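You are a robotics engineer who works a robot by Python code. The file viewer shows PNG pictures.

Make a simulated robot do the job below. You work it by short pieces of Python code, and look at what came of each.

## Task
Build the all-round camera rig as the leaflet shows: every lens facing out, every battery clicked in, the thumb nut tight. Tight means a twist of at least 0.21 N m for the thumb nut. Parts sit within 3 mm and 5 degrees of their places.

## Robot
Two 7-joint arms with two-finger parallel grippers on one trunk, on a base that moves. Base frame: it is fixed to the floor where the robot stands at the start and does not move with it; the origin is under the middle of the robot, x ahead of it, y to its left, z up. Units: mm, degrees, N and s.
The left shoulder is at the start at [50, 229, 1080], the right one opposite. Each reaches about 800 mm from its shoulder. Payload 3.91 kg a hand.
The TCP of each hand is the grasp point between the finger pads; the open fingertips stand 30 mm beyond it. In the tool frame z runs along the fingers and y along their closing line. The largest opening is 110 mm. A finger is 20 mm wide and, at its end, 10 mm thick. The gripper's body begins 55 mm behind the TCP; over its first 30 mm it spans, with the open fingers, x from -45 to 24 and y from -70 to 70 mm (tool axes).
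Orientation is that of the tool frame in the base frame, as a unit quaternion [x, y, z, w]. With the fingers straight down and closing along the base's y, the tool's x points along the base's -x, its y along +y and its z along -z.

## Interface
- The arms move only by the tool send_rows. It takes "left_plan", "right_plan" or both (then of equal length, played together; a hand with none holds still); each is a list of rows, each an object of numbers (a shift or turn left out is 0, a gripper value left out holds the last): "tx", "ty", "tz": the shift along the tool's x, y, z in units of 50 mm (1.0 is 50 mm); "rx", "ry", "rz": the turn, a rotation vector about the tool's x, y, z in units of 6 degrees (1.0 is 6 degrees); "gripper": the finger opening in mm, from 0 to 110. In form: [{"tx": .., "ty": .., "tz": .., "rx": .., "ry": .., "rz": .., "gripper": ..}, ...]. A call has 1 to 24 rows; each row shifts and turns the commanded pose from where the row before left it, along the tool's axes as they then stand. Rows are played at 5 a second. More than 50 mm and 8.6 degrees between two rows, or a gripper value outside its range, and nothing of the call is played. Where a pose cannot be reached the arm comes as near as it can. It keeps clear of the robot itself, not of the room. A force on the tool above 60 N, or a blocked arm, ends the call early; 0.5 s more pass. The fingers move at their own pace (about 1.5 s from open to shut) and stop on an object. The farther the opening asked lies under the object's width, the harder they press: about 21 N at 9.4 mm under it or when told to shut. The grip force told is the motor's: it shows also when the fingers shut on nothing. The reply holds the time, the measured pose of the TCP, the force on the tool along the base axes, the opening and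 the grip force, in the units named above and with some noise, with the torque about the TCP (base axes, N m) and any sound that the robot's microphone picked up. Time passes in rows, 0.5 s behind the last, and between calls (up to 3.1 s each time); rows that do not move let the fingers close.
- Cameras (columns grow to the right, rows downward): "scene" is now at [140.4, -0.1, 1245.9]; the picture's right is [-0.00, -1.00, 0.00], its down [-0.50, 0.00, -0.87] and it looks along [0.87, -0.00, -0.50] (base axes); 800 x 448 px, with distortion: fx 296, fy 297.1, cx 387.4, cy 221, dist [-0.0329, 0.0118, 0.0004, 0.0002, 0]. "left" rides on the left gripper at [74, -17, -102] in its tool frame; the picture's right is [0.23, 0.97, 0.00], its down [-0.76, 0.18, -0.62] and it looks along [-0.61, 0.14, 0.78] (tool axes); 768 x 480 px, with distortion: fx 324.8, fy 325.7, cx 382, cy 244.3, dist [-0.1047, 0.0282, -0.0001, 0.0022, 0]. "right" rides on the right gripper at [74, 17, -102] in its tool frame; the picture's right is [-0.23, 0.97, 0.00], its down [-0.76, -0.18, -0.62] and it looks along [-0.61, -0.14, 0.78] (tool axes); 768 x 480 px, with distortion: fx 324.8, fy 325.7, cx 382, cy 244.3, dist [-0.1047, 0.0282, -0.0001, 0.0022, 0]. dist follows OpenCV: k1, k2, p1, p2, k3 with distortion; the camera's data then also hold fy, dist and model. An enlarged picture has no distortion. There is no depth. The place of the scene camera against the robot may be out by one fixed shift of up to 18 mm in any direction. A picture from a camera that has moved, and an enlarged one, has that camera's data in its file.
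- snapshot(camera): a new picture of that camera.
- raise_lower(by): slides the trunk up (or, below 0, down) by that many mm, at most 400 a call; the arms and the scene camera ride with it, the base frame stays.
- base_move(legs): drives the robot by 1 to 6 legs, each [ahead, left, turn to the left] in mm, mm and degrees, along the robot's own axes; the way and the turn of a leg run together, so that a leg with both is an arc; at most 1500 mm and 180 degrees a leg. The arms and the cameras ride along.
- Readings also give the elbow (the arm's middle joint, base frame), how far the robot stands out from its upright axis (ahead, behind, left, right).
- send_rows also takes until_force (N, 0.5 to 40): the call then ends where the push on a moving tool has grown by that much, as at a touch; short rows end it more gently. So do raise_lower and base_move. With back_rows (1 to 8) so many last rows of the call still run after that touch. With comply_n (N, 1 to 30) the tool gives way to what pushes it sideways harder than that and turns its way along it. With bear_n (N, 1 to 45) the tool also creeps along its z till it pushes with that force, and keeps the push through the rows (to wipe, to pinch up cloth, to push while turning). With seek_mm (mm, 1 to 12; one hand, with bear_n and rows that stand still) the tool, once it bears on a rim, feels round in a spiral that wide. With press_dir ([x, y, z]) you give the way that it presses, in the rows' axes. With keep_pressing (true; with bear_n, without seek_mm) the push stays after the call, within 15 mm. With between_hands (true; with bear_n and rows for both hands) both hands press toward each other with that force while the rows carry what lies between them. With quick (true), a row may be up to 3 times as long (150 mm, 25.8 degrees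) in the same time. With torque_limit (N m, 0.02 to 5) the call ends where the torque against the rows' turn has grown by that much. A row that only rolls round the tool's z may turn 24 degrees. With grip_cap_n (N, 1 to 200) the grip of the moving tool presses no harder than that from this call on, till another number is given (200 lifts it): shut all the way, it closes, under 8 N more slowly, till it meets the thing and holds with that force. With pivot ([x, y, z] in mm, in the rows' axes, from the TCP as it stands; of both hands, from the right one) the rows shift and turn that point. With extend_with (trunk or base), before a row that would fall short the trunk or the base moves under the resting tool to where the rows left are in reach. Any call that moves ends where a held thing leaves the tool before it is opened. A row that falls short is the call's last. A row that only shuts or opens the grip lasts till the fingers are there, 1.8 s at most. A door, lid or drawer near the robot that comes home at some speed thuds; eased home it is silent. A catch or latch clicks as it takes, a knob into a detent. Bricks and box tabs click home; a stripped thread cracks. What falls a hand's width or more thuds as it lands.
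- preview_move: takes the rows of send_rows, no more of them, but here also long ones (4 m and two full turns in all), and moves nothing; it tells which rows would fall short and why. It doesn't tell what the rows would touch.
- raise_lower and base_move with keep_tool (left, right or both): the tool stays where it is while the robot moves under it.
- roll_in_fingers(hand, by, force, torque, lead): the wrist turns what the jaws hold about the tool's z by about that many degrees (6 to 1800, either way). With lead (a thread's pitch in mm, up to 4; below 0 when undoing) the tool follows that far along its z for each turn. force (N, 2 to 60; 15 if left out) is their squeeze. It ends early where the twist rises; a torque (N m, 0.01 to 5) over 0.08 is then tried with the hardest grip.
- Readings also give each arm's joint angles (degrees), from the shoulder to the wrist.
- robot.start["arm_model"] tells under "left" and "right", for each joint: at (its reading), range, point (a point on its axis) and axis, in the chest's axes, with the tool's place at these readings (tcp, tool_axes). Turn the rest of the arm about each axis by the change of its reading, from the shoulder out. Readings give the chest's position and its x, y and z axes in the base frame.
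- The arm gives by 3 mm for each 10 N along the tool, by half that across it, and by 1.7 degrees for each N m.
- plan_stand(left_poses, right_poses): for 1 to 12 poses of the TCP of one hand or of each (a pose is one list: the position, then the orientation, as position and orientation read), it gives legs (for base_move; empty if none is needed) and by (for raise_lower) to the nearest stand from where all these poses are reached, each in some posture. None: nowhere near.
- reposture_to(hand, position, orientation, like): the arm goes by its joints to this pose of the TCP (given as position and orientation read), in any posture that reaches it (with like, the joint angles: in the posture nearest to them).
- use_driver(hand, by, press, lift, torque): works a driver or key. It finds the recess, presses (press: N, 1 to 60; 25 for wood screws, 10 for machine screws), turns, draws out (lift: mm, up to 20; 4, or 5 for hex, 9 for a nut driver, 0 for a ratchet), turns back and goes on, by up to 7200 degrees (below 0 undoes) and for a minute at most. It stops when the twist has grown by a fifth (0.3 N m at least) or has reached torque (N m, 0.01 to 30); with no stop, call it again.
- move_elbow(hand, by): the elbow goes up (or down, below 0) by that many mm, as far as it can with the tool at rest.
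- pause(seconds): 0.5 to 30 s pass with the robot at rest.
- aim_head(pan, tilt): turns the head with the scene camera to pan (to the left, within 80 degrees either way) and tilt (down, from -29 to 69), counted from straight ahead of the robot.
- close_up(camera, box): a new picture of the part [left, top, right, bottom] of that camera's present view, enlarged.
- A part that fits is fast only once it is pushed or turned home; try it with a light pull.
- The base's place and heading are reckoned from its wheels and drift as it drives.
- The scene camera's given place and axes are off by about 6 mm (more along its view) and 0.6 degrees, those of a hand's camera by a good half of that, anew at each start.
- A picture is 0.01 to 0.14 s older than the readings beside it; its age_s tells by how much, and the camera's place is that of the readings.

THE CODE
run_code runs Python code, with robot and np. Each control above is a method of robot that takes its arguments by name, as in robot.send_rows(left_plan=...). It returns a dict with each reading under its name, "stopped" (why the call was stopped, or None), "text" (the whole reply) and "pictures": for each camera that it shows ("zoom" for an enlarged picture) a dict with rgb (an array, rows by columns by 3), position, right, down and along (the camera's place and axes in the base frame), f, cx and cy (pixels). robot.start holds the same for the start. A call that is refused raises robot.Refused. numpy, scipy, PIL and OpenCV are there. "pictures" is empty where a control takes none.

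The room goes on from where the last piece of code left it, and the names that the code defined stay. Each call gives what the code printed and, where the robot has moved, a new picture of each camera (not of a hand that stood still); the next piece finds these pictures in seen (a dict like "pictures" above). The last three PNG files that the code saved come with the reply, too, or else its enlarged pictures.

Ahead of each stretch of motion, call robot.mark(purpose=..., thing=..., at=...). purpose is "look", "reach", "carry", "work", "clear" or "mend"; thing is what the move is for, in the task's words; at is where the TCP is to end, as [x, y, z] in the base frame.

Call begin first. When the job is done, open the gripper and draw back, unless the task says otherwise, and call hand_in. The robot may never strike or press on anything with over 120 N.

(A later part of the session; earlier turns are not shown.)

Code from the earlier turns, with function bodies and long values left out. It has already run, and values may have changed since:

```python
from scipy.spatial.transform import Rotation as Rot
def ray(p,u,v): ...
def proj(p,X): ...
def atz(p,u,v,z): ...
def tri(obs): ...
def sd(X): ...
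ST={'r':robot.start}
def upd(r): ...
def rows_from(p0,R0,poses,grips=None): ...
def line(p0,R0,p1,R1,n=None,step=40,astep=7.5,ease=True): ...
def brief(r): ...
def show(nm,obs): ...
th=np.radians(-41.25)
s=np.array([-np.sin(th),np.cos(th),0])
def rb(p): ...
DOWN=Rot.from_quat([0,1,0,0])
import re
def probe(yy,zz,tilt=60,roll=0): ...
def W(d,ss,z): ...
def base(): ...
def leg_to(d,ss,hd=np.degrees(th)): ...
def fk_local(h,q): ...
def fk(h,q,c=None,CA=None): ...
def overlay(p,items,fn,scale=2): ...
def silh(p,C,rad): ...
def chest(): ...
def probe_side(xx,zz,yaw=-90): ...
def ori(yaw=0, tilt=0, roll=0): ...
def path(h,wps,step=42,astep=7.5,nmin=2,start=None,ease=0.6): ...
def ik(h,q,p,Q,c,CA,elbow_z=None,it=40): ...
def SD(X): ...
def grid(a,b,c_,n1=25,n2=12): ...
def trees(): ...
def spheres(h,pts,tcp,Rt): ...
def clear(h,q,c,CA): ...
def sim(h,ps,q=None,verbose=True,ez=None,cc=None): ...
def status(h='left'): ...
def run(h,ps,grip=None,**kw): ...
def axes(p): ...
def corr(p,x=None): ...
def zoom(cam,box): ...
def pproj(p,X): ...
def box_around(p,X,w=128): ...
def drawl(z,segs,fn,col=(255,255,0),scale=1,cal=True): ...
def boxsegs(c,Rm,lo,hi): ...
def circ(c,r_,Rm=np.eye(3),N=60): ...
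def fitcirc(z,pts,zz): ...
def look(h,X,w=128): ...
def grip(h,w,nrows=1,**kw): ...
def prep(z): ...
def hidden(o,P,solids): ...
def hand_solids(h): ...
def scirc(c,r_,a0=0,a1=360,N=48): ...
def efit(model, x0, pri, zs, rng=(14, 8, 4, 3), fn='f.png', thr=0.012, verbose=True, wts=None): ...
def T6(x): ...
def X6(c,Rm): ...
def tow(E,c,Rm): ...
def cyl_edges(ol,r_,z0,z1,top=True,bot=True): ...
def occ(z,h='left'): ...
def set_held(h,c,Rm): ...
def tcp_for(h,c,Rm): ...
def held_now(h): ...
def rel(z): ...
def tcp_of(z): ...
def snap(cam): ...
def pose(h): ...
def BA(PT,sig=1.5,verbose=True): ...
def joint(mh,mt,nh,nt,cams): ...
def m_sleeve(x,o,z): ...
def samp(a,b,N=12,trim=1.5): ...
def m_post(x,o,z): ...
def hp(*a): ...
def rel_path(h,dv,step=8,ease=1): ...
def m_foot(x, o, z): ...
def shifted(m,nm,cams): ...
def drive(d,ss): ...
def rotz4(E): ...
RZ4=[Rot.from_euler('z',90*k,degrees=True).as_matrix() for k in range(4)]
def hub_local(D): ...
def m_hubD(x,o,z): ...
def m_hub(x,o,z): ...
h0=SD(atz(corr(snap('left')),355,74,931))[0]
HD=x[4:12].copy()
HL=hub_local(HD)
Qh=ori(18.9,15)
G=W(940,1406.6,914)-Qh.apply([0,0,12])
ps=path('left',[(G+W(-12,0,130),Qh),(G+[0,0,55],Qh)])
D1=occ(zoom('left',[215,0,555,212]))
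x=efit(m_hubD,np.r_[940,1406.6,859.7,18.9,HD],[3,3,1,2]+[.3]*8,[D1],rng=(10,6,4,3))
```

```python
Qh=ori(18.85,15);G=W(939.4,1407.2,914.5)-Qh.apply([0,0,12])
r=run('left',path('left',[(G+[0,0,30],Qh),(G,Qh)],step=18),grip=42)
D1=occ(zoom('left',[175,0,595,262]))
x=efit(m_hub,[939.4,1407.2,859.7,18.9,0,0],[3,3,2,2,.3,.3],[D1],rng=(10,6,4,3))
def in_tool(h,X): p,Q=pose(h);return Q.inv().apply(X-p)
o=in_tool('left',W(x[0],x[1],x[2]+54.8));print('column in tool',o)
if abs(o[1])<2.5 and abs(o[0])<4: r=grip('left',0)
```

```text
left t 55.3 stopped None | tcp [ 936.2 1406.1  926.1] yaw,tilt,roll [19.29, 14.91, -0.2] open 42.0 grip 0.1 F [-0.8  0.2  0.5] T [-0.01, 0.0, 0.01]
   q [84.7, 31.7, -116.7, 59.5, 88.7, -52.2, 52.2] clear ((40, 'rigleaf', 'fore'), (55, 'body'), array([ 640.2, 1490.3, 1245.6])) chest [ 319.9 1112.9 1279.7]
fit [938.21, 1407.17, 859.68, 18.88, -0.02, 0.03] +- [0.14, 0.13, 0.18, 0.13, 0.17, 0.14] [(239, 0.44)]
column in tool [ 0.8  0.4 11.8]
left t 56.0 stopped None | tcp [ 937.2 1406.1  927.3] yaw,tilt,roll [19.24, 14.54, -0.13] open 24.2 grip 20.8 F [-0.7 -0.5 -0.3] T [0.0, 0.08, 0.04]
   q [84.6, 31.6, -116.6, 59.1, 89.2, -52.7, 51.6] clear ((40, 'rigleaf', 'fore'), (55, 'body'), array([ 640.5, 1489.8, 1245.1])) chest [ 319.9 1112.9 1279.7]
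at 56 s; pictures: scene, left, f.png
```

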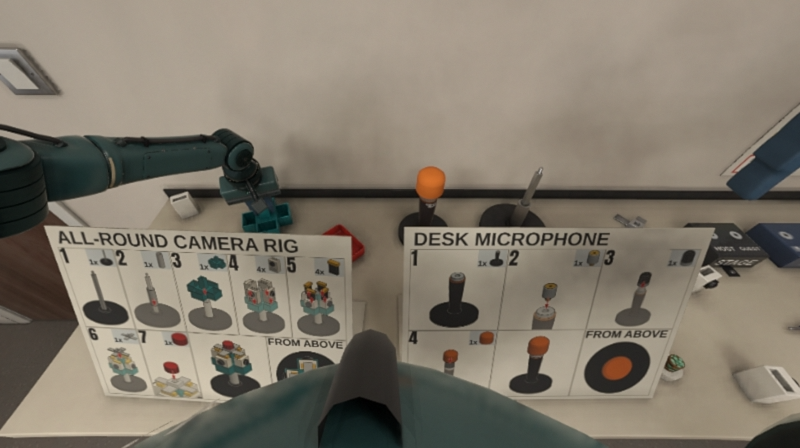

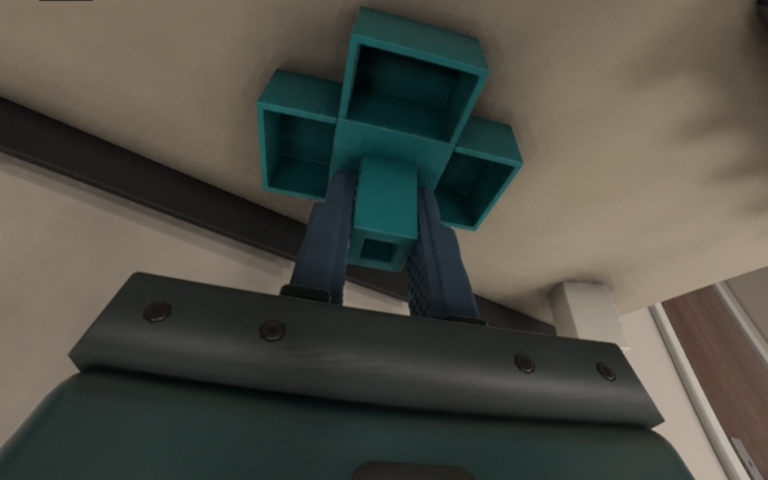

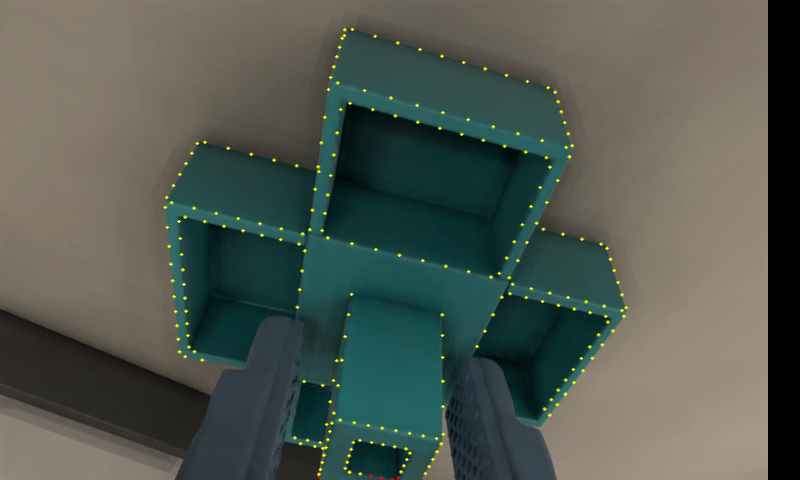

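```python
set_held('left',*T6(x))
robot.mark(purpose='carry',thing='hub',at=W(906,790,1024).tolist())
ps=path('left',[hp(935,1406,900,18.9,0,0),hp(915,1370,1040,8,0,0),hp(895,1290,1105,0,0,0)]);sim('left',ps[-1:])
r=run('left',ps)
r=drive(322,695)
```

```text
0 [ 894. 1289. 1173.] err 0.0 (139, 'rigleaf', 'cam') wall (115, 'body') elb [ 625. 1492. 1373.] [ 111.   32. -109.   82.   98.  -76.   48.]
left t 58.2 stopped None | tcp [ 893.8 1289.1 1171.2] yaw,tilt,roll [0.29, 14.99, 0.05] open 24.2 grip 20.9 F [-0.1 -0.1 -1. ] T [0.03, 0.01, 0.02]
   q [112.3, 32.4, -110.1, 83.0, 98.4, -74.9, 48.5] clear ((136, 'rigleaf', 'cam'), (116, 'body'), array([ 624.3, 1491.4, 1374.1])) chest [ 321.1 1111.4 1277.4]
left t 62.4 stopped None | tcp [ 894.6  865.6 1170.7] yaw,tilt,roll [-0.3, 14.97, 0.02] open 24.2 grip 21.0 F [-0.1 -0.2 -0.8] T [0.0, 0.04, -0.01]
   q [112.2, 32.4, -110.1, 82.9, 98.4, -74.9, 48.5] clear ((136, 'micleaf', 'cam'), (115, 'body'), array([ 627.1, 1071.9, 1374.2])) chest [ 319.5  695.3 1278. ]
base [320.4 695.1   0. ] -41.6
at 62 s; pictures: scene, right, left
```

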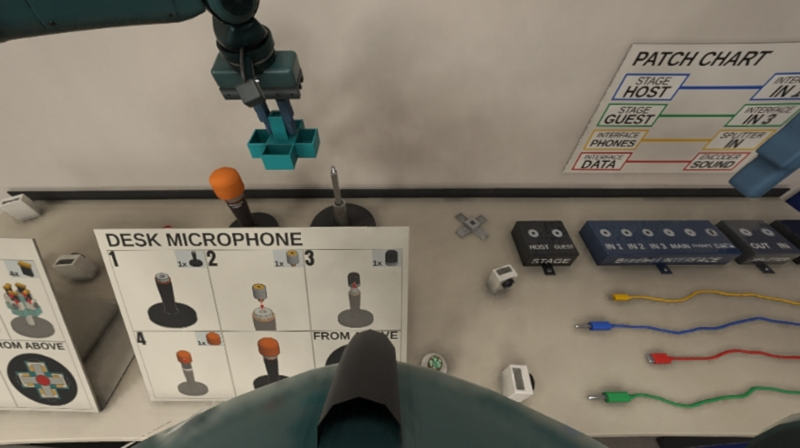

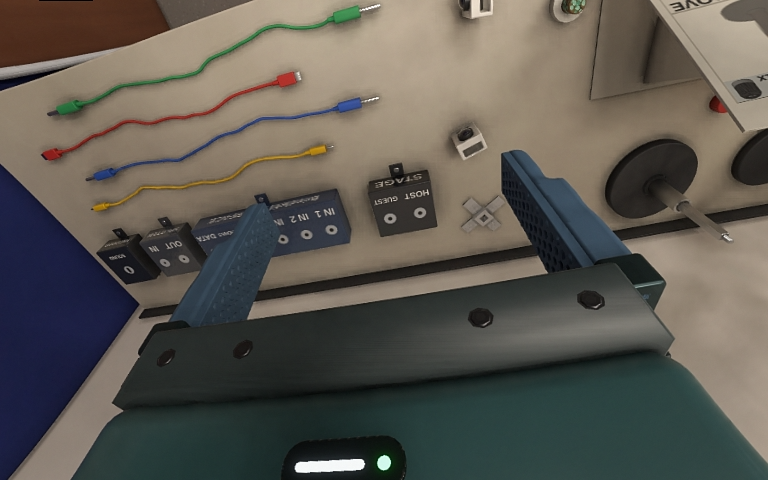

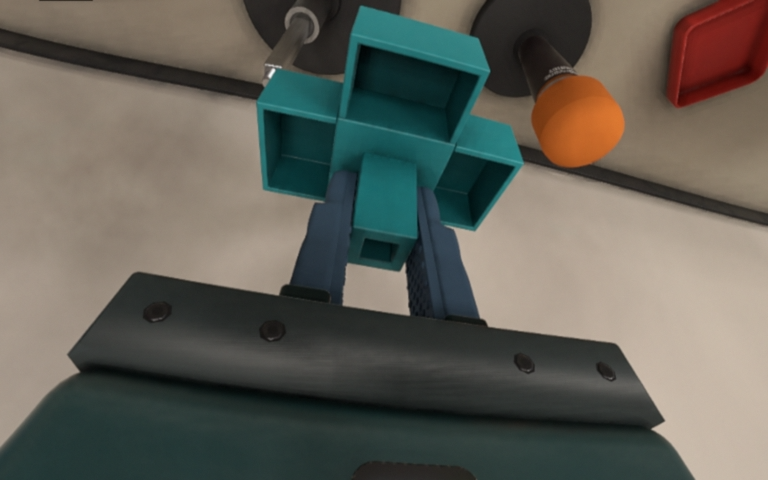

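```python
def m_stand(x,o,z,post=True):
    c,Rm=T6([x[0],x[1],x[2],0,0,0]);ol=(o-c)@Rm;a=np.degrees(np.arctan2(ol[1],ol[0]))
    E=[scirc([0,0,18.25],78.85,a+105,a+255,50),scirc([0,0,0.6],78.85,a-60,a+60,30),scirc([0,0,97.4],14),cyl_edges(ol,14,27.4,97.4,top=False,bot=False)]
    E=tow(np.vstack(E),c,Rm);sol=[(c,Rm,(-9.8,-9.8,0),(9.8,9.8,96.4))]
    if post:
        E2,s2=m_post([x[0],x[1],x[2]+183.1,x[3],11.6,13.7,80],o,z);E=np.vstack([E,E2]);sol+=s2
    return E,sol
def leaf_solid(s0=660,s1=1080,dt=693):
    # the microphone leaflet as an occluder
    top=W(dt,0,1123);bot=W(dt-153,0,860);u=(top-bot)/np.linalg.norm(top-bot);Rm=np.c_[np.cross(s,u),s,u]
    return (bot,Rm,(-3,s0,0),(3,s1,np.linalg.norm(top-bot)+2))
def views(h,Xl,wl,Xo,wo=134,other=True):
    zs=[occ(look(h,X_,w_),h) for X_,w_ in zip(Xl,wl)]
    if other:
        oh='right' if h=='left' else 'left'
        z=look(oh,Xo,max(128,wo));z['occ']=hand_solids(h)+hand_solids(oh)+[leaf_solid()];zs.append(z)
        z=look('scene',Xo,max(134,wo));z['occ']=hand_solids(h)+[leaf_solid()];zs.append(z)
    return zs
print('tip',show('tip',[(corr(snap('scene')),333,168),(corr(snap('right')),730,239)]))
zs=[occ(zoom('left',[180,0,600,262])),occ(zoom('left',[225,0,385,100]))]+views('left',[],[],W(909,790,1000),200)
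h0=held_now('left');xs=efit(m_hub,h0,[2,2,2,1,1,1],zs[:1],fn=None);print(np.round(h0,2))
x=efit(joint(m_hub,m_stand,6,4,['right','scene']),np.r_[xs,909,790,859.8,0,0,-1.5,0,0,0,0],[1,1,1,.5,.5,.5,6,6,1,2]+[2]*6,zs,rng=(24,14,8,4,3))
```

```text
tip [ 907.8  790.4 1052.2] [1.1, 1.1]
tip [1203.6   -4.3 1052.2]
fit [897.08, 865.46, 1104.08, -0.56, -0.51, -0.0] +- [0.15, 0.12, 0.18, 0.13, 0.21, 0.17] [(222, 0.36)]
[ 896.5  866.4 1103.2   -0.6   -0.5    0.2]
fit [897.12, 865.49, 1104.08, -0.55, -0.55, -0.03, 908.59, 789.2, 859.55, -0.13, 0.34, -0.76, 0.41, -0.94, 0.99, 0.88] +- [0.11, 0.09, 0.16, 0.09, 0.15, 0.13, 0.17, 0.1, 0.35, 1.24, 0.62, 0.71, 0.74, 0.74, 0.28, 0.55] [(386, 0.39), (192, 0.43), (219, 0.28), (401, 0.46)]
at 62 s; pictures: f.png
```

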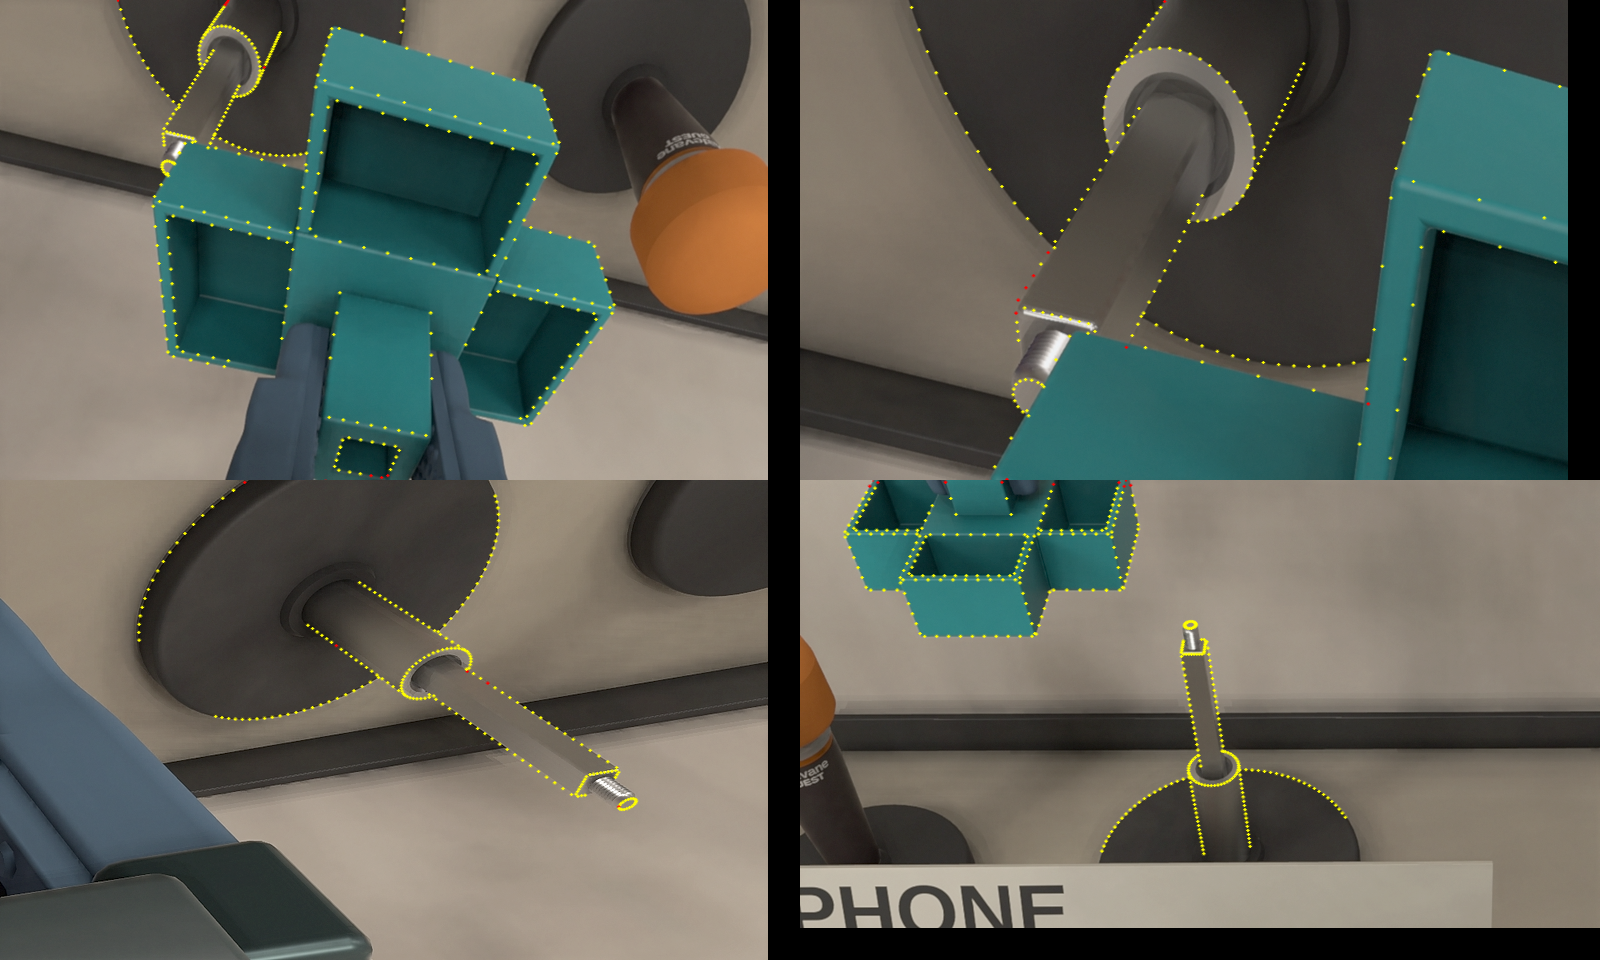

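```python
set_held('left',*T6(x[:6]));SP=x[6:10].copy();OFF=np.array([-10,-10,0.])
r=run('left',path('left',[hp(905,815,1088,-.3,0,0),hp(SP[0],SP[1],1063,-.2,0,0)],step=22))
def meas_hub():
    zs=[occ(zoom('left',[180,0,600,262]))]+views('left',[],[],W(909,790,1010),190)
    h0=held_now('left');xs=efit(m_hub,h0,[2,2,2,1,1,1],zs[:1],fn=None)
    x=efit(joint(m_hub,m_stand,6,4,['right','scene']),np.r_[xs,SP,0,-1,0,0,0,0],[1,1,1,.5,.5,.5,3,3,1,1]+[2]*6,zs,rng=(12,8,4,3));print('miss',np.round(x[6:8]-x[:2],2).tolist(),'gap',x[2]-x[8]-183.1);return x
x=meas_hub()
```

```text
left t 64.1 stopped None | tcp [ 905.9  789.7 1131.3] yaw,tilt,roll [0.09, 14.39, 0.18] open 24.2 grip 21.4 F [-0.1  0.1 -1.2] T [-0.02, 0.02, 0.0]
   q [106.9, 20.2, -110.5, 75.7, 97.4, -71.9, 54.5] clear ((117, 'micleaf', 'cam'), (98, 'body'), array([ 658.9, 1010.2, 1358. ])) chest [ 319.6  694.7 1278.2]
fit [907.65, 789.76, 1064.61, -0.11, 0.08, 0.14] +- [0.17, 0.12, 0.19, 0.13, 0.22, 0.18] [(222, 0.41)]
fit [907.74, 789.74, 1064.55, -0.13, -0.01, 0.1, 908.06, 788.9, 861.34, -0.17, 0.29, -1.16, -0.6, -1.45, 1.01, 0.11] +- [0.13, 0.1, 0.17, 0.1, 0.13, 0.13, 0.35, 0.25, 0.37, 0.96, 0.64, 0.69, 0.58, 0.79, 0.2, 0.62] [(235, 0.36), (327, 0.32), (416, 0.46)]
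miss [0.32, -0.85] gap 20.110991849039834
at 64 s; pictures: scene, left, f.png
```

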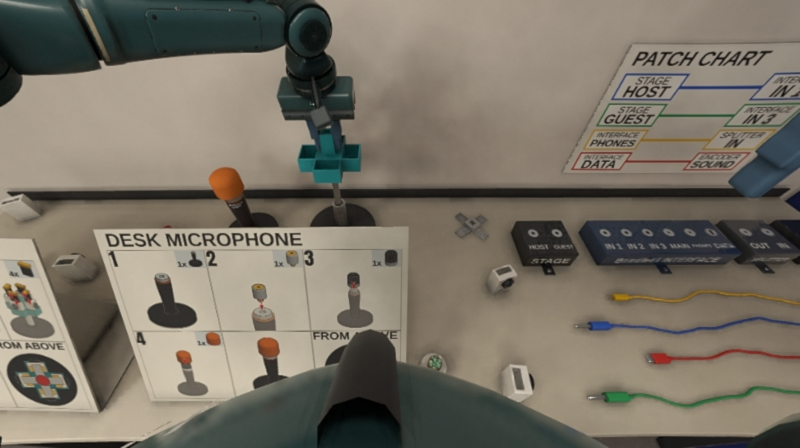

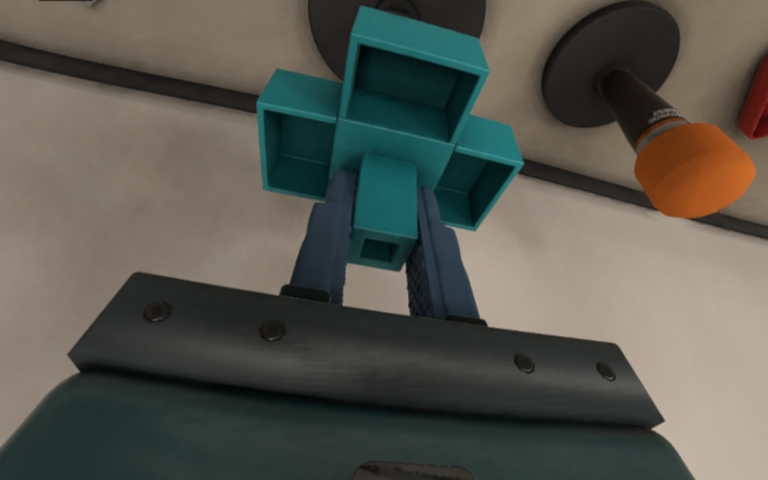

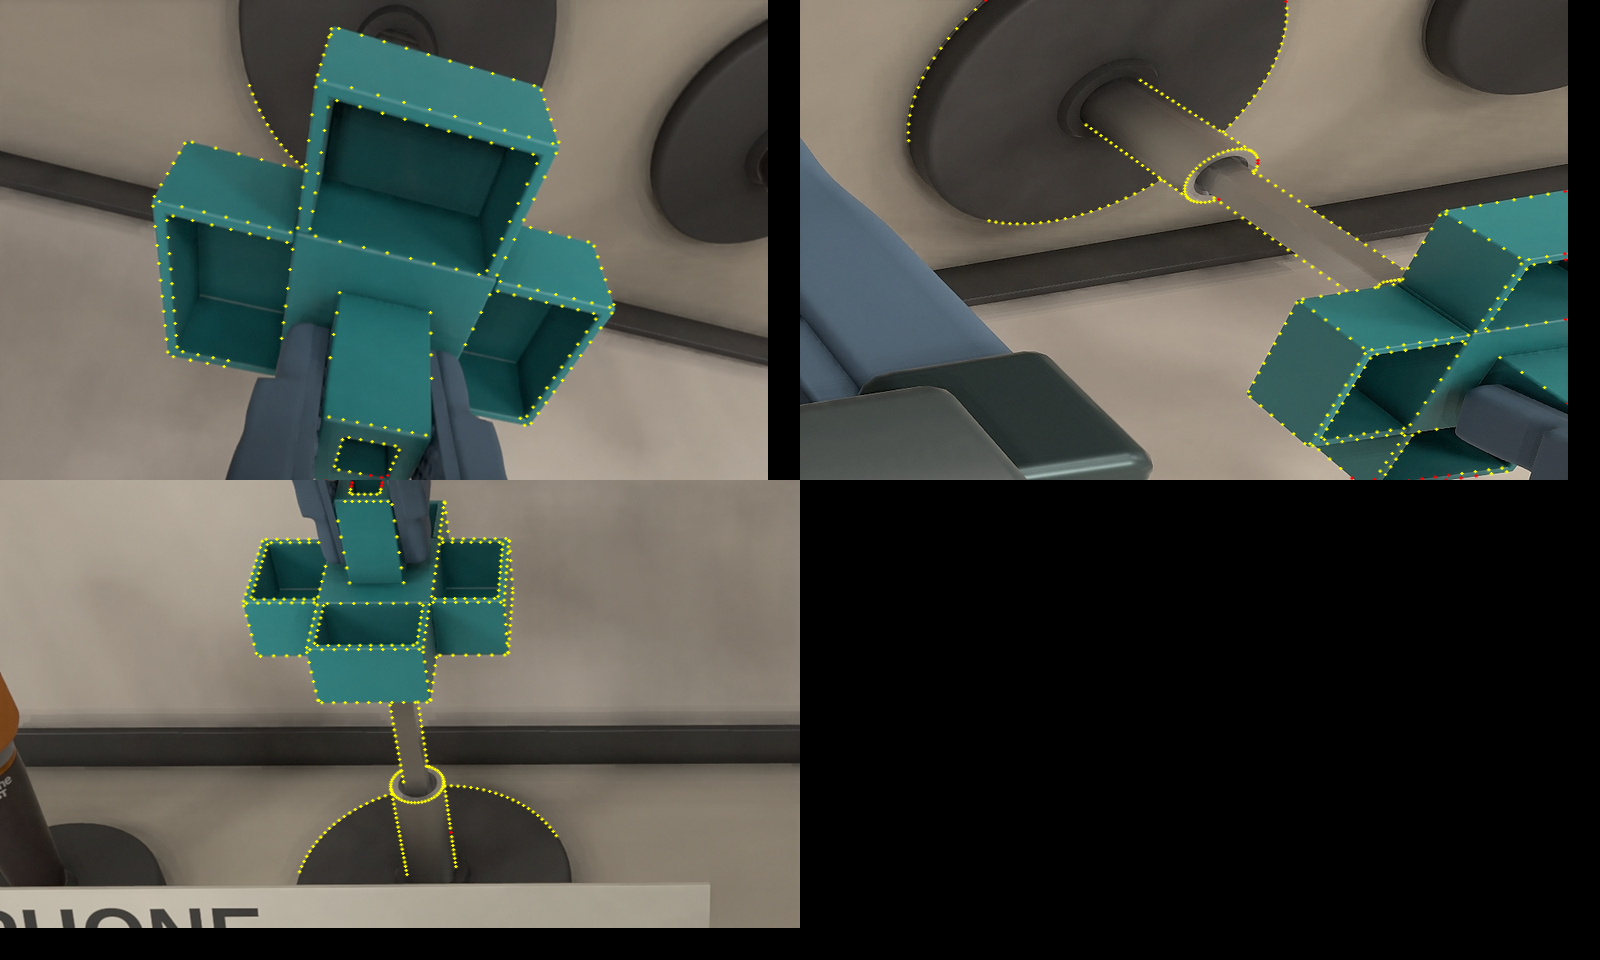

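```python
set_held('left',*T6(x[:6]))
p,Q=pose('left')
r=run('left',path('left',[(p+W(.35,-.8,-5),Q),(p+W(.35,-.8,-50),Q)],step=4,ease=1),until_force=5);print(np.round(held_now('left'),2).tolist())
```

```text
left t 66.1 stopped stopped in row 8 (left hand): the force on the tool changed by as much as was asked; the commanded pose now lies on the row's line, as far along as the tool got | tcp [ 906.1  789.3 1107.5] yaw,tilt,roll [0.11, 14.11, 0.24] open 24.2 grip 21.3 F [-2.2  1.6 -1.9] T [0.13, 0.03, 0.01]
   q [104.5, 19.8, -110.9, 75.4, 95.6, -70.3, 55.1] clear ((104, 'micleaf', 'cam'), (97, 'body'), array([ 662.2, 1008.4, 1345.8])) chest [ 319.2  694.9 1278.1]
   >> stopped in row 8 (left hand): the force on the tool changed by as much as was asked; the commanded pose now lies on the row's line, as far along as the tool got
[907.67, 789.46, 1040.77, -0.1, 0.28, 0.15]
at 66 s; pictures: scene, left
```

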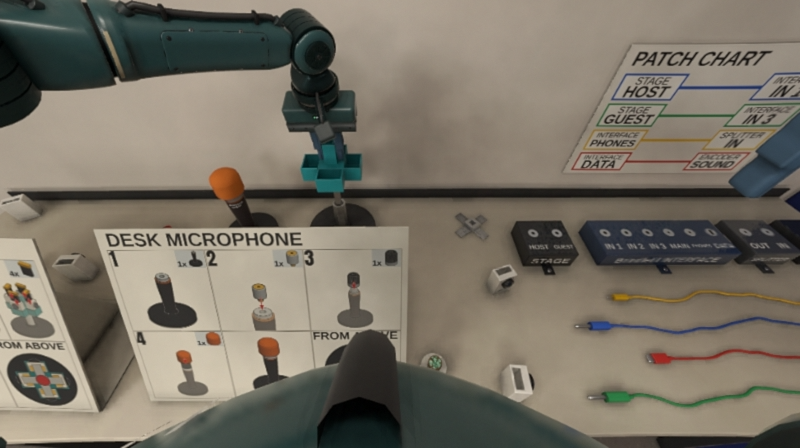

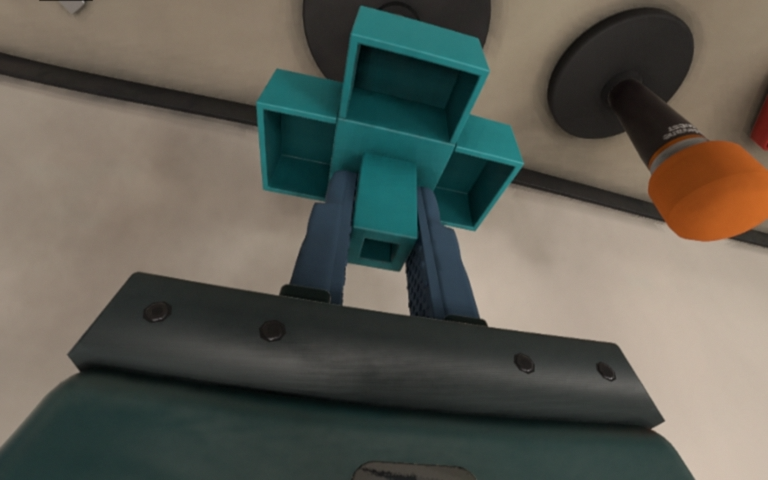

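```python
p,Q=pose('left')
r=run('left',path('left',[(p+W(-.3,.25,-4),Q),(p+W(-.3,.25,-88),Q)],step=4,ease=1),until_force=8);print(np.round(held_now('left'),2).tolist())
```

```text
left t 67.2 stopped stopped in row 3 (left hand): the force on the tool changed by as much as was asked; the commanded pose now lies on the row's line, as far along as the tool got | tcp [ 906.6  789.3 1106.9] yaw,tilt,roll [0.03, 14.25, 0.16] open 24.2 grip 21.3 F [-0.5  0.1 -1.1] T [0.02, 0.06, 0.0]
   q [104.3, 20.0, -110.7, 75.6, 95.3, -70.3, 55.3] clear ((104, 'micleaf', 'cam'), (97, 'body'), array([ 662.5, 1009.2, 1344.7])) chest [ 319.5  694.8 1278.1]
   >> stopped in row 3 (left hand): the force on the tool changed by as much as was asked; the commanded pose now lies on the row's line, as far along as the tool got
[908.31, 789.3, 1040.11, -0.19, 0.13, 0.07]
at 67 s; pictures: scene
```

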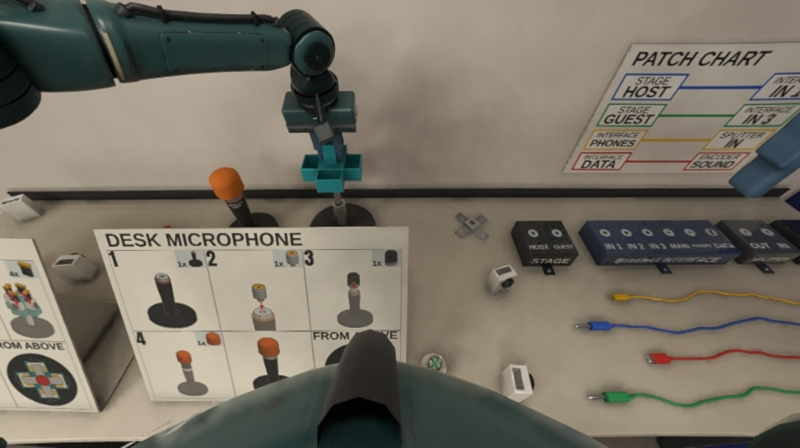

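```python
x=meas_hub()
```

```text
fit [908.14, 789.32, 1040.19, -0.17, 0.28, 0.12] +- [0.16, 0.12, 0.19, 0.13, 0.22, 0.18] [(222, 0.43)]
fit [908.28, 789.33, 1040.23, -0.15, 0.07, 0.12, 907.68, 789.11, 860.47, -0.2, 0.4, -1.7, 0.47, -1.11, 0.66, 1.12] +- [0.13, 0.1, 0.18, 0.1, 0.13, 0.12, 0.35, 0.25, 0.38, 0.99, 0.63, 0.68, 0.6, 0.81, 0.2, 0.66] [(232, 0.44), (353, 0.32), (413, 0.41)]
miss [-0.6, -0.22] gap -3.3442119414616798
at 67 s; pictures: f.png
```

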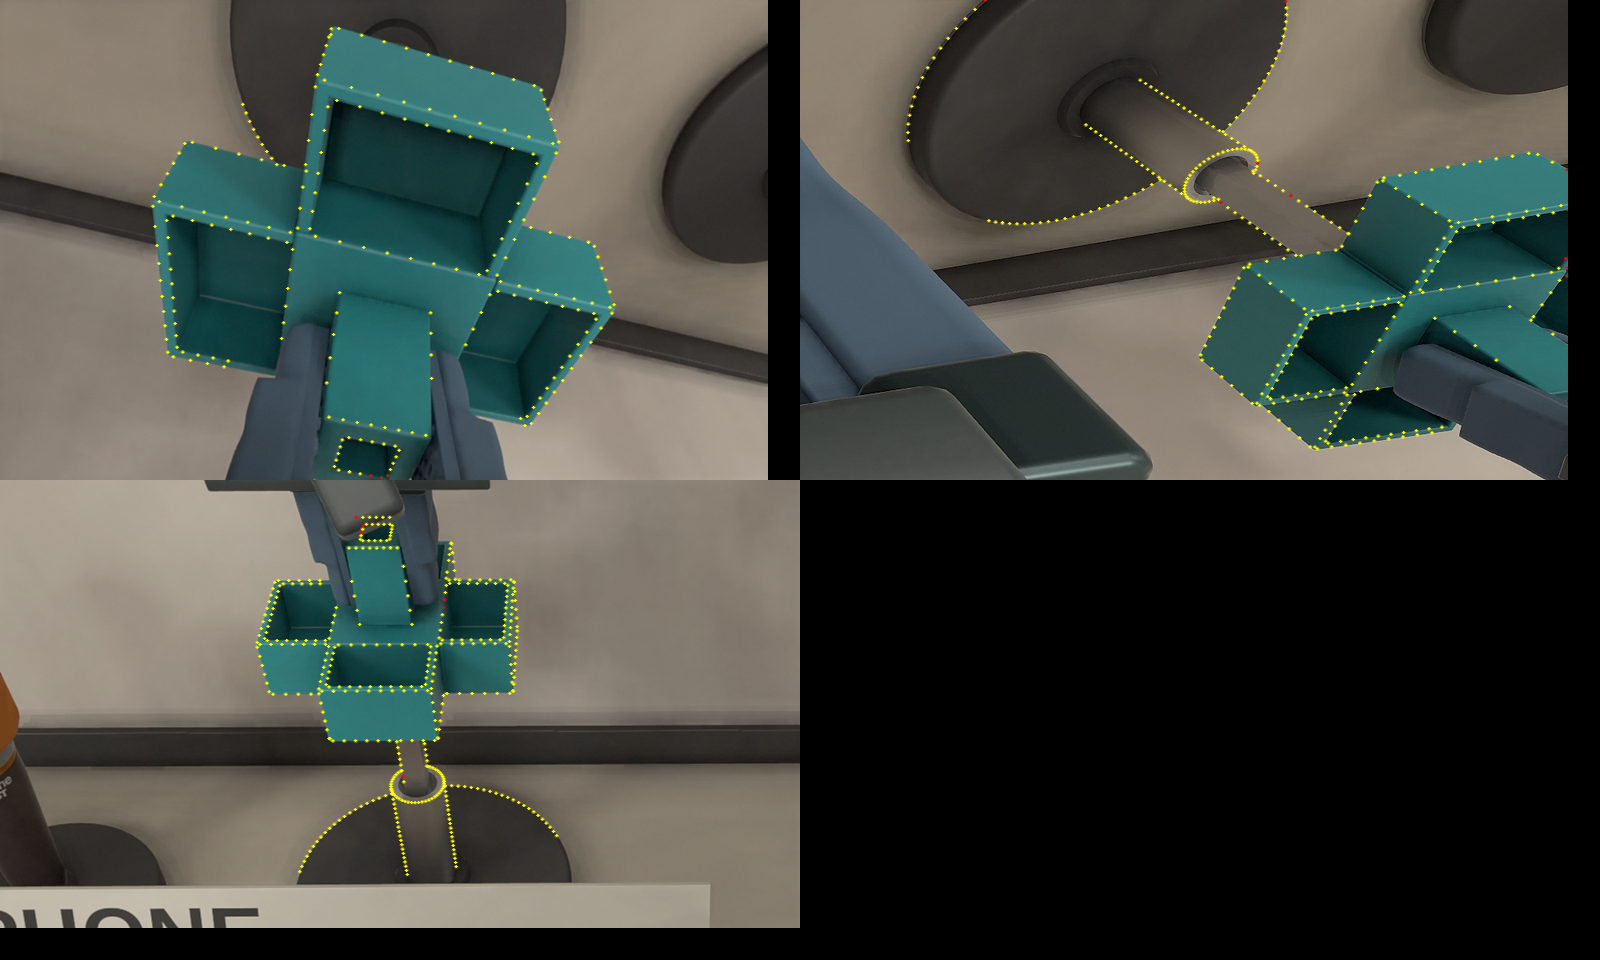

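```python
def vdir(h,v=(0,0,-1)): return [float(a) for a in pose(h)[1].inv().apply(v)]
def seek(h,mm,N,nrows=4):
    r=upd(robot.send_rows(**{h+'_plan':[{'tx':0}]*nrows},bear_n=N,seek_mm=mm,press_dir=vdir(h)));status(h);print(np.round(held_now(h),2).tolist());return r
set_held('left',*T6(x[:6]))
r=seek('left',2,10)
```

```text
left t 79.3 stopped None | tcp [ 906.4  789.2 1027.5] yaw,tilt,roll [0.26, 14.36, 0.09] open 24.2 grip 21.2 F [-1.7  4.  -1.2] T [0.0, -0.03, -0.03]
   q [96.1, 19.1, -112.7, 74.4, 88.8, -63.7, 57.8] clear ((80, 'micleaf', 'cam'), (97, 'body'), array([ 670.2, 1005. , 1302.2])) chest [ 319.4  695.1 1278.2]
[908.27, 789.19, 960.9, 0.06, -0.04, 0.05]
at 79 s; pictures: scene, left
```

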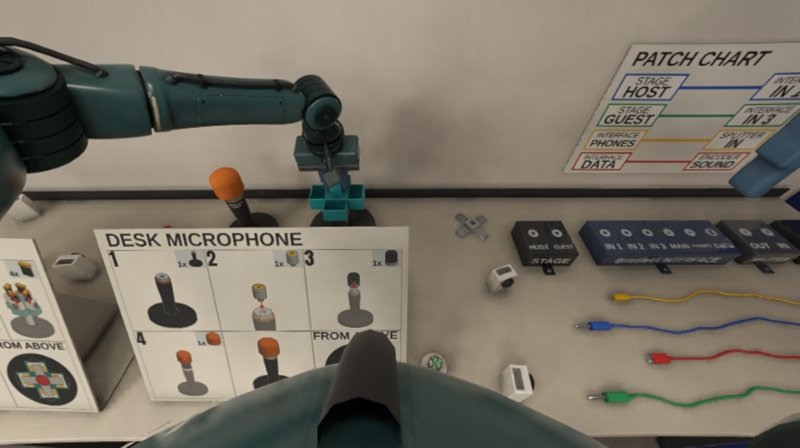

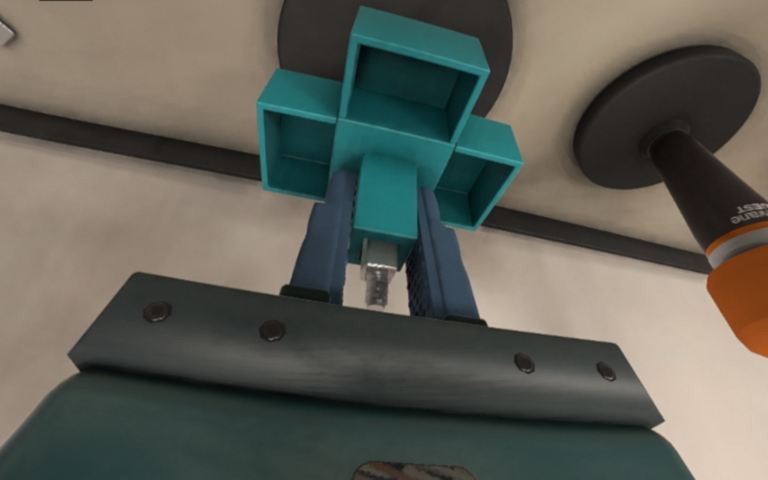

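```python
def status(h='left'):
    r=ST['r'];p,Q=pose(h);c,CA=chest();q=r[h+'_joint angles']
    e=(Rot.from_euler('z',-th)*Q*DOWN.inv()).as_euler('ZYX',degrees=True)
    print(h,'t',r['t'],'| tcp',SD(p)[0],'yaw,tilt,roll',np.round([e[0],-e[1],e[2]],2).tolist(),'open',r[h+'_opening'],'grip',r[h+'_finger_force'],'F',SD(np.array(r[h+'_wrist_force']))[0],'T',r[h+'_ft_torque'])
    print('   q',q,'clear',clear(h,q,c,CA),'chest',SD(c)[0])
    for ln in r['text'].split('\n'):
        if not re.match(r'(t|(left|right)_(position|orientation|wrist_force|ft_torque|opening|finger_force|joint angles|elbow)|trunk travel left \(down, up\)|robot x, y, heading|stands out|chest position|chest axes|head pan, tilt):',ln) and 'joints allow' not in ln: print('   >>',ln)
status()
r=run('left',rel_path('left',(-.2,.4,-8),step=1.5),until_force=6);print(np.round(held_now('left'),2).tolist())
```

```text
left t 79.3 | tcp [ 906.4  789.2 1027.5] yaw,tilt,roll [0.26, 14.36, 0.09] open 24.2 grip 21.2 F [-1.7  4.  -1.2] T [0.0, -0.03, -0.03]
   q [96.1, 19.1, -112.7, 74.4, 88.8, -63.7, 57.8] clear ((80, 'micleaf', 'cam'), (97, 'body'), array([ 670.2, 1005. , 1302.2])) chest [ 319.4  695.1 1278.2]
   >> left_mean force: [1.9, 2.59, -0.31]
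   >> right_mean force: [-0.05, -0.01, 0.02]
left t 81.2 | tcp [ 906.3  789.5 1024.3] yaw,tilt,roll [0.2, 14.37, 0.02] open 24.2 grip 21.5 F [-0.9  3.6  0.4] T [-0.03, 0.04, -0.03]
   q [95.6, 19.1, -112.6, 74.3, 88.4, -63.5, 57.9] clear ((80, 'micleaf', 'cam'), (97, 'body'), array([ 670.2, 1005. , 1299.6])) chest [ 319.2  695.1 1278.1]
   >> stopped in row 6 (left hand): the force on the tool changed by as much as was asked; the commanded pose now lies on the row's line, as far along as the tool got
[908.12, 789.4, 957.68, -0.01, -0.05, -0.02]
at 81 s; pictures: scene, left
```

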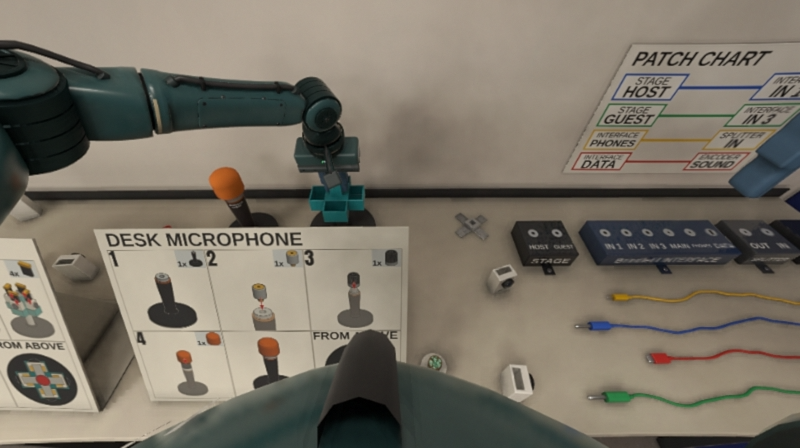

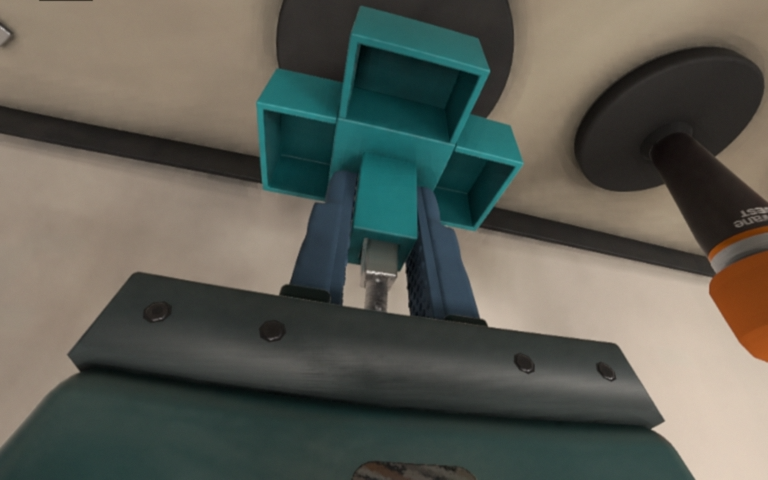

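```python
robot.mark(purpose='clear',thing='hub',at=W(880,1000,1168).tolist())
r=grip('left',46)
c,CA=chest();dv=W(14,635,0);cc=(c+dv,CA)
Qc=ori(30.3,20)
ps=path('left',[(W(902,790,1100),ori(0,15)),(W(885,860,1160),ori(10,17)),(W(880,975,1168),Qc)]);q=sim('left',ps,verbose=False)
st=(ps[-1][0]+dv,Qc);OFF=np.array([0,0,0.])
sim('left',path('left',[(W(955,1615,1030),Qc),(W(975,1624,922),Qc)],start=st),q=q,cc=cc);
```

```text
left t 82.0 | tcp [ 905.1  788.2 1024.2] yaw,tilt,roll [0.04, 14.49, 0.2] open 46.0 grip 0.0 F [-0.6 -0.2  0. ] T [0.0, 0.03, 0.0]
   q [95.7, 19.1, -112.6, 74.6, 88.3, -63.5, 58.2] clear ((80, 'micleaf', 'cam'), (98, 'body'), array([ 670.4, 1004.6, 1300.3])) chest [ 319.4  694.7 1278.2]
   >> left_mean force: [1.04, 0.78, -0.06]
   >> right_mean force: [0.11, -0.04, 0.16]
0 [ 907. 1610. 1145.] err 0.0 (128, 'rigleaf', 'cam') wall (84, 'body') elb [ 611. 1755. 1361.] [ 112.   43. -115.   87.   87.  -76.   74.]
1 [ 927. 1611. 1107.] err 0.0 (125, 'rigleaf', 'cam') wall (64, 'body') elb [ 627. 1743. 1344.] [ 107.   40. -116.   82.   86.  -71.   73.]
2 [ 944. 1612. 1067.] err 0.0 (130, 'rigleaf', 'cam') wall (48, 'body') elb [ 640. 1731. 1324.] [ 102.   37. -117.   77.   85.  -67.   72.]
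3 [ 956. 1615. 1027.] err 0.0 (126, 'rigleaf', 'fore') wall (36, 'body') elb [ 650. 1719. 1302.] [  97.   35. -117.   71.   84.  -62.   71.]
4 [ 965. 1619.  985.] err 0.0 (105, 'rigleaf', 'fore') wall (26, 'body') elb [ 659. 1706. 1278.] [  92.   32. -118.   65.   83.  -58.   70.]
5 [ 973. 1622.  943.] err 0.0 (83, 'rigleaf', 'fore') wall (19, 'body') elb [ 665. 1691. 1251.] [  86.   29. -118.   57.   84.  -54.   67.]
6 [ 975. 1624.  922.] err 0.0 (72, 'rigleaf', 'fore') wall (17, 'body') elb [ 667. 1683. 1237.] [  83.   27. -118.   53.   84.  -52.   66.]
at 82 s; pictures: scene, left
```

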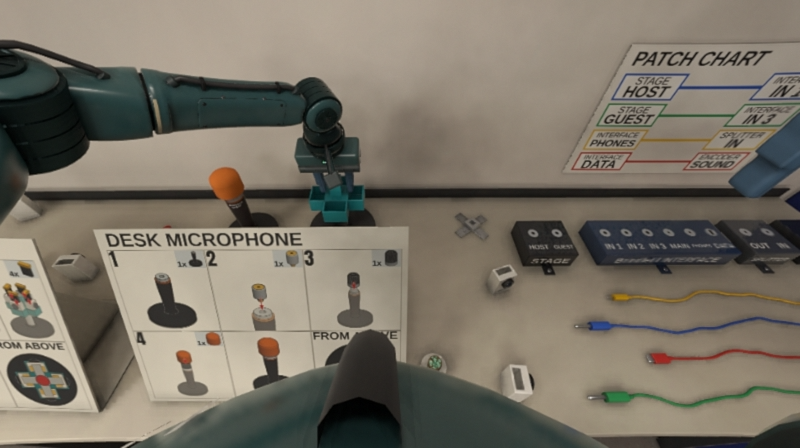

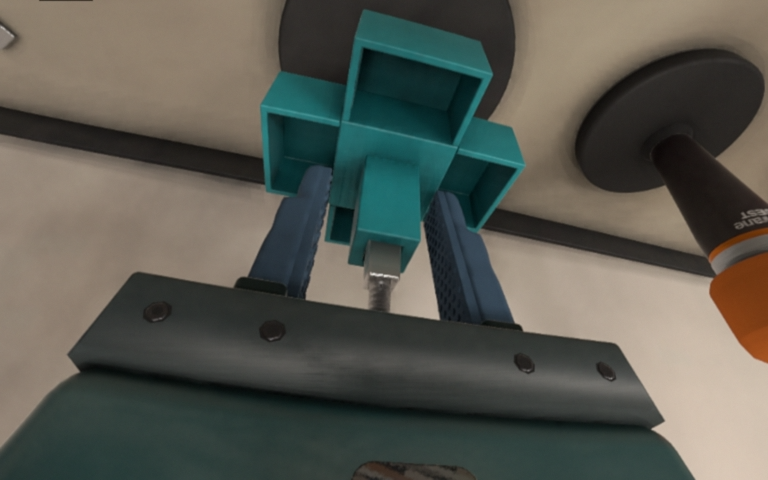

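```python
OFF=np.array([-10,-10,0.])
r=run('left',ps,grip=[46,46,50,56,62,68]+[68]*20)
robot.mark(purpose='reach',thing='camera',at=W(975,1624,922).tolist())
OFF=np.array([0,0,0.]);r=drive(335,1320)
```

```text
left t 84.1 | tcp [ 881.1  977.2 1168.1] yaw,tilt,roll [30.24, 19.99, -0.16] open 68.2 grip 0.0 F [-0.7  0.3  0.5] T [0.01, -0.02, -0.03]
   q [115.1, 44.7, -113.9, 90.1, 88.4, -78.5, 74.4] clear ((73, 'mic', 'tip'), (102, 'body'), array([ 586.5, 1124.7, 1370.5])) chest [ 318.2  692.9 1278.8]
left t 89.9 | tcp [ 887.  1626.1 1167.7] yaw,tilt,roll [30.81, 19.94, -0.09] open 68.2 grip 0.0 F [-0.2  0.1  0.2] T [-0.03, 0.03, 0.0]
   q [115.0, 44.6, -113.9, 89.9, 88.4, -78.5, 74.3] clear ((130, 'rigleaf', 'cam'), (104, 'body'), array([ 591.5, 1771.9, 1368.1])) chest [ 328.3 1337.1 1276.9]
base [ 330.4 1337.6    0. ] -41.2
at 90 s; pictures: scene, right, left
```

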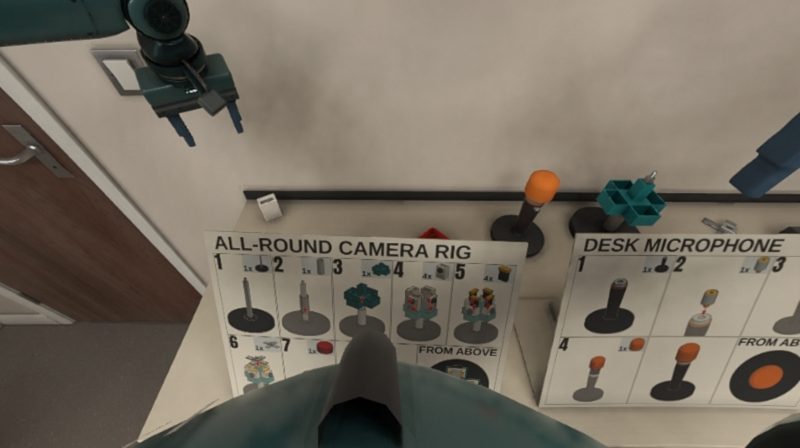

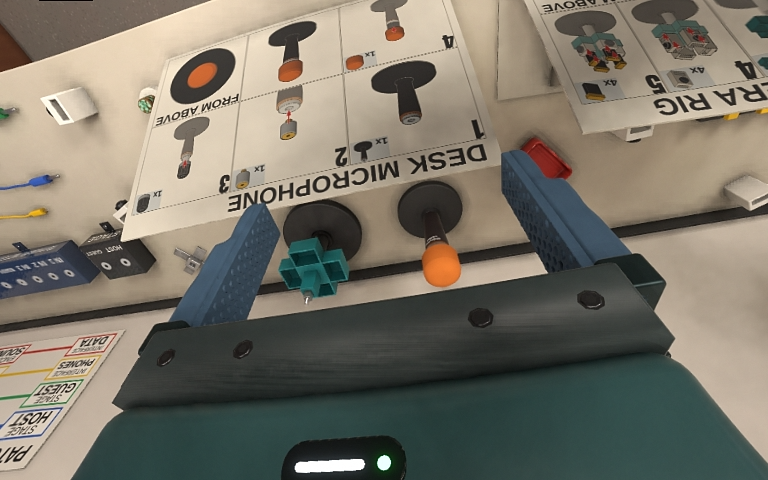

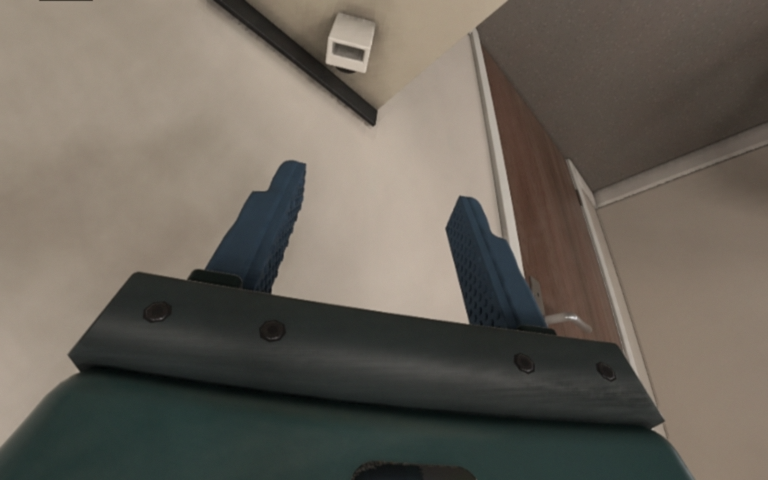

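```python
def rbox(ol,lo,hi,r_,N=10,inner=True):
    lo=np.array(lo,float);hi=np.array(hi,float);E=[];use=[]
    for ax in range(3):
        b,c_=[i for i in range(3) if i!=ax]
        for sb in(-1,1):
            for sc in(-1,1):
                P=np.zeros((N,3));P[:,ax]=np.linspace(lo[ax]+r_+1,hi[ax]-r_-1,N);P[:,b]=hi[b]-r_ if sb>0 else lo[b]+r_;P[:,c_]=hi[c_]-r_ if sc>0 else lo[c_]+r_
                v=ol-P[0];vb=v[b]*sb>r_;vc=v[c_]*sc>r_;nn=np.zeros(3)
                if vb!=vc:
                    nn[b],nn[c_]=-v[c_],v[b];nn/=np.linalg.norm(nn)
                    if nn[b]*sb+nn[c_]*sc<0: nn=-nn
                    P=P+r_*nn
                elif vb and vc and inner: nn[b],nn[c_]=sb*.707,sc*.707;P=P+r_*nn
                else: P=P*0+(lo+hi)/2
                t=np.zeros(3);t[ax]=1;E.append(np.c_[P,np.tile(t,(N,1))])
    return np.vstack(E)
def rect(x0,x1,y0,y1,z,N=8,trim=1.5):
    return np.vstack([samp((x0,y0,z),(x0,y1,z),N,trim),samp((x1,y0,z),(x1,y1,z),N,trim),samp((x0,y0,z),(x1,y0,z),max(3,N//2),trim),samp((x0,y1,z),(x1,y1,z),max(3,N//2),trim)])
CD=np.array([14,21,57,1.6])
def cam_local(ol,D,inner=False):
    lo=(-D[0],-D[1],0);hi=(D[0],D[1],D[2]);e=D[3]*.45
    return rbox(ol,lo,hi,D[3],inner=inner),[((-D[0]+e,-D[1]+e,e),(D[0]-e,D[1]-e,D[2]-e))]
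def m_camD(x,o,z):
    c,Rm=T6([*x[:4],0,0]);E,sol=cam_local((o-c)@Rm,x[4:8]);return tow(E,c,Rm),[(c,Rm,a,b) for a,b in sol]
def m_cam(x,o,z):
    c,Rm=T6(x[:6]);E,sol=cam_local((o-c)@Rm,CD);return tow(E,c,Rm),[(c,Rm,a,b) for a,b in sol]
lf=snap('left');h0=SD(atz(corr(lf),348,54,916.5))[0];print(h0,'strip corner',SD(atz(corr(lf),377,109,859.7)))
zs=[zoom('left',[286,3,414,83]),look('right',W(h0[0],h0[1],890),128),look('scene',W(h0[0],h0[1],890),134)]
x=efit(shifted(m_camD,8,['right','scene']),np.r_[h0[:2],859.7,30.5,CD,np.zeros(6)],[4,4,.5,3,1,1,1,.4]+[2]*6,zs,rng=(16,10,6,4,3))
```

```text
[ 966.4 1628.2  916.5] strip corner [[1026.  1714.9  859.7]]
fit [968.38, 1628.8, 859.77, 30.12, 13.94, 21.02, 57.38, 1.59, 1.71, -1.21, -0.03, 0.45, -0.83, -0.02] +- [0.32, 0.0, 0.45, 0.44, 0.26, 0.12, 0.59, 0.38, 0.98, 1.31, 1.16, 1.25, 0.71, 1.3] [(60, 0.63), (41, 0.5), (60, 0.16)]
at 90 s; pictures: f.png
```

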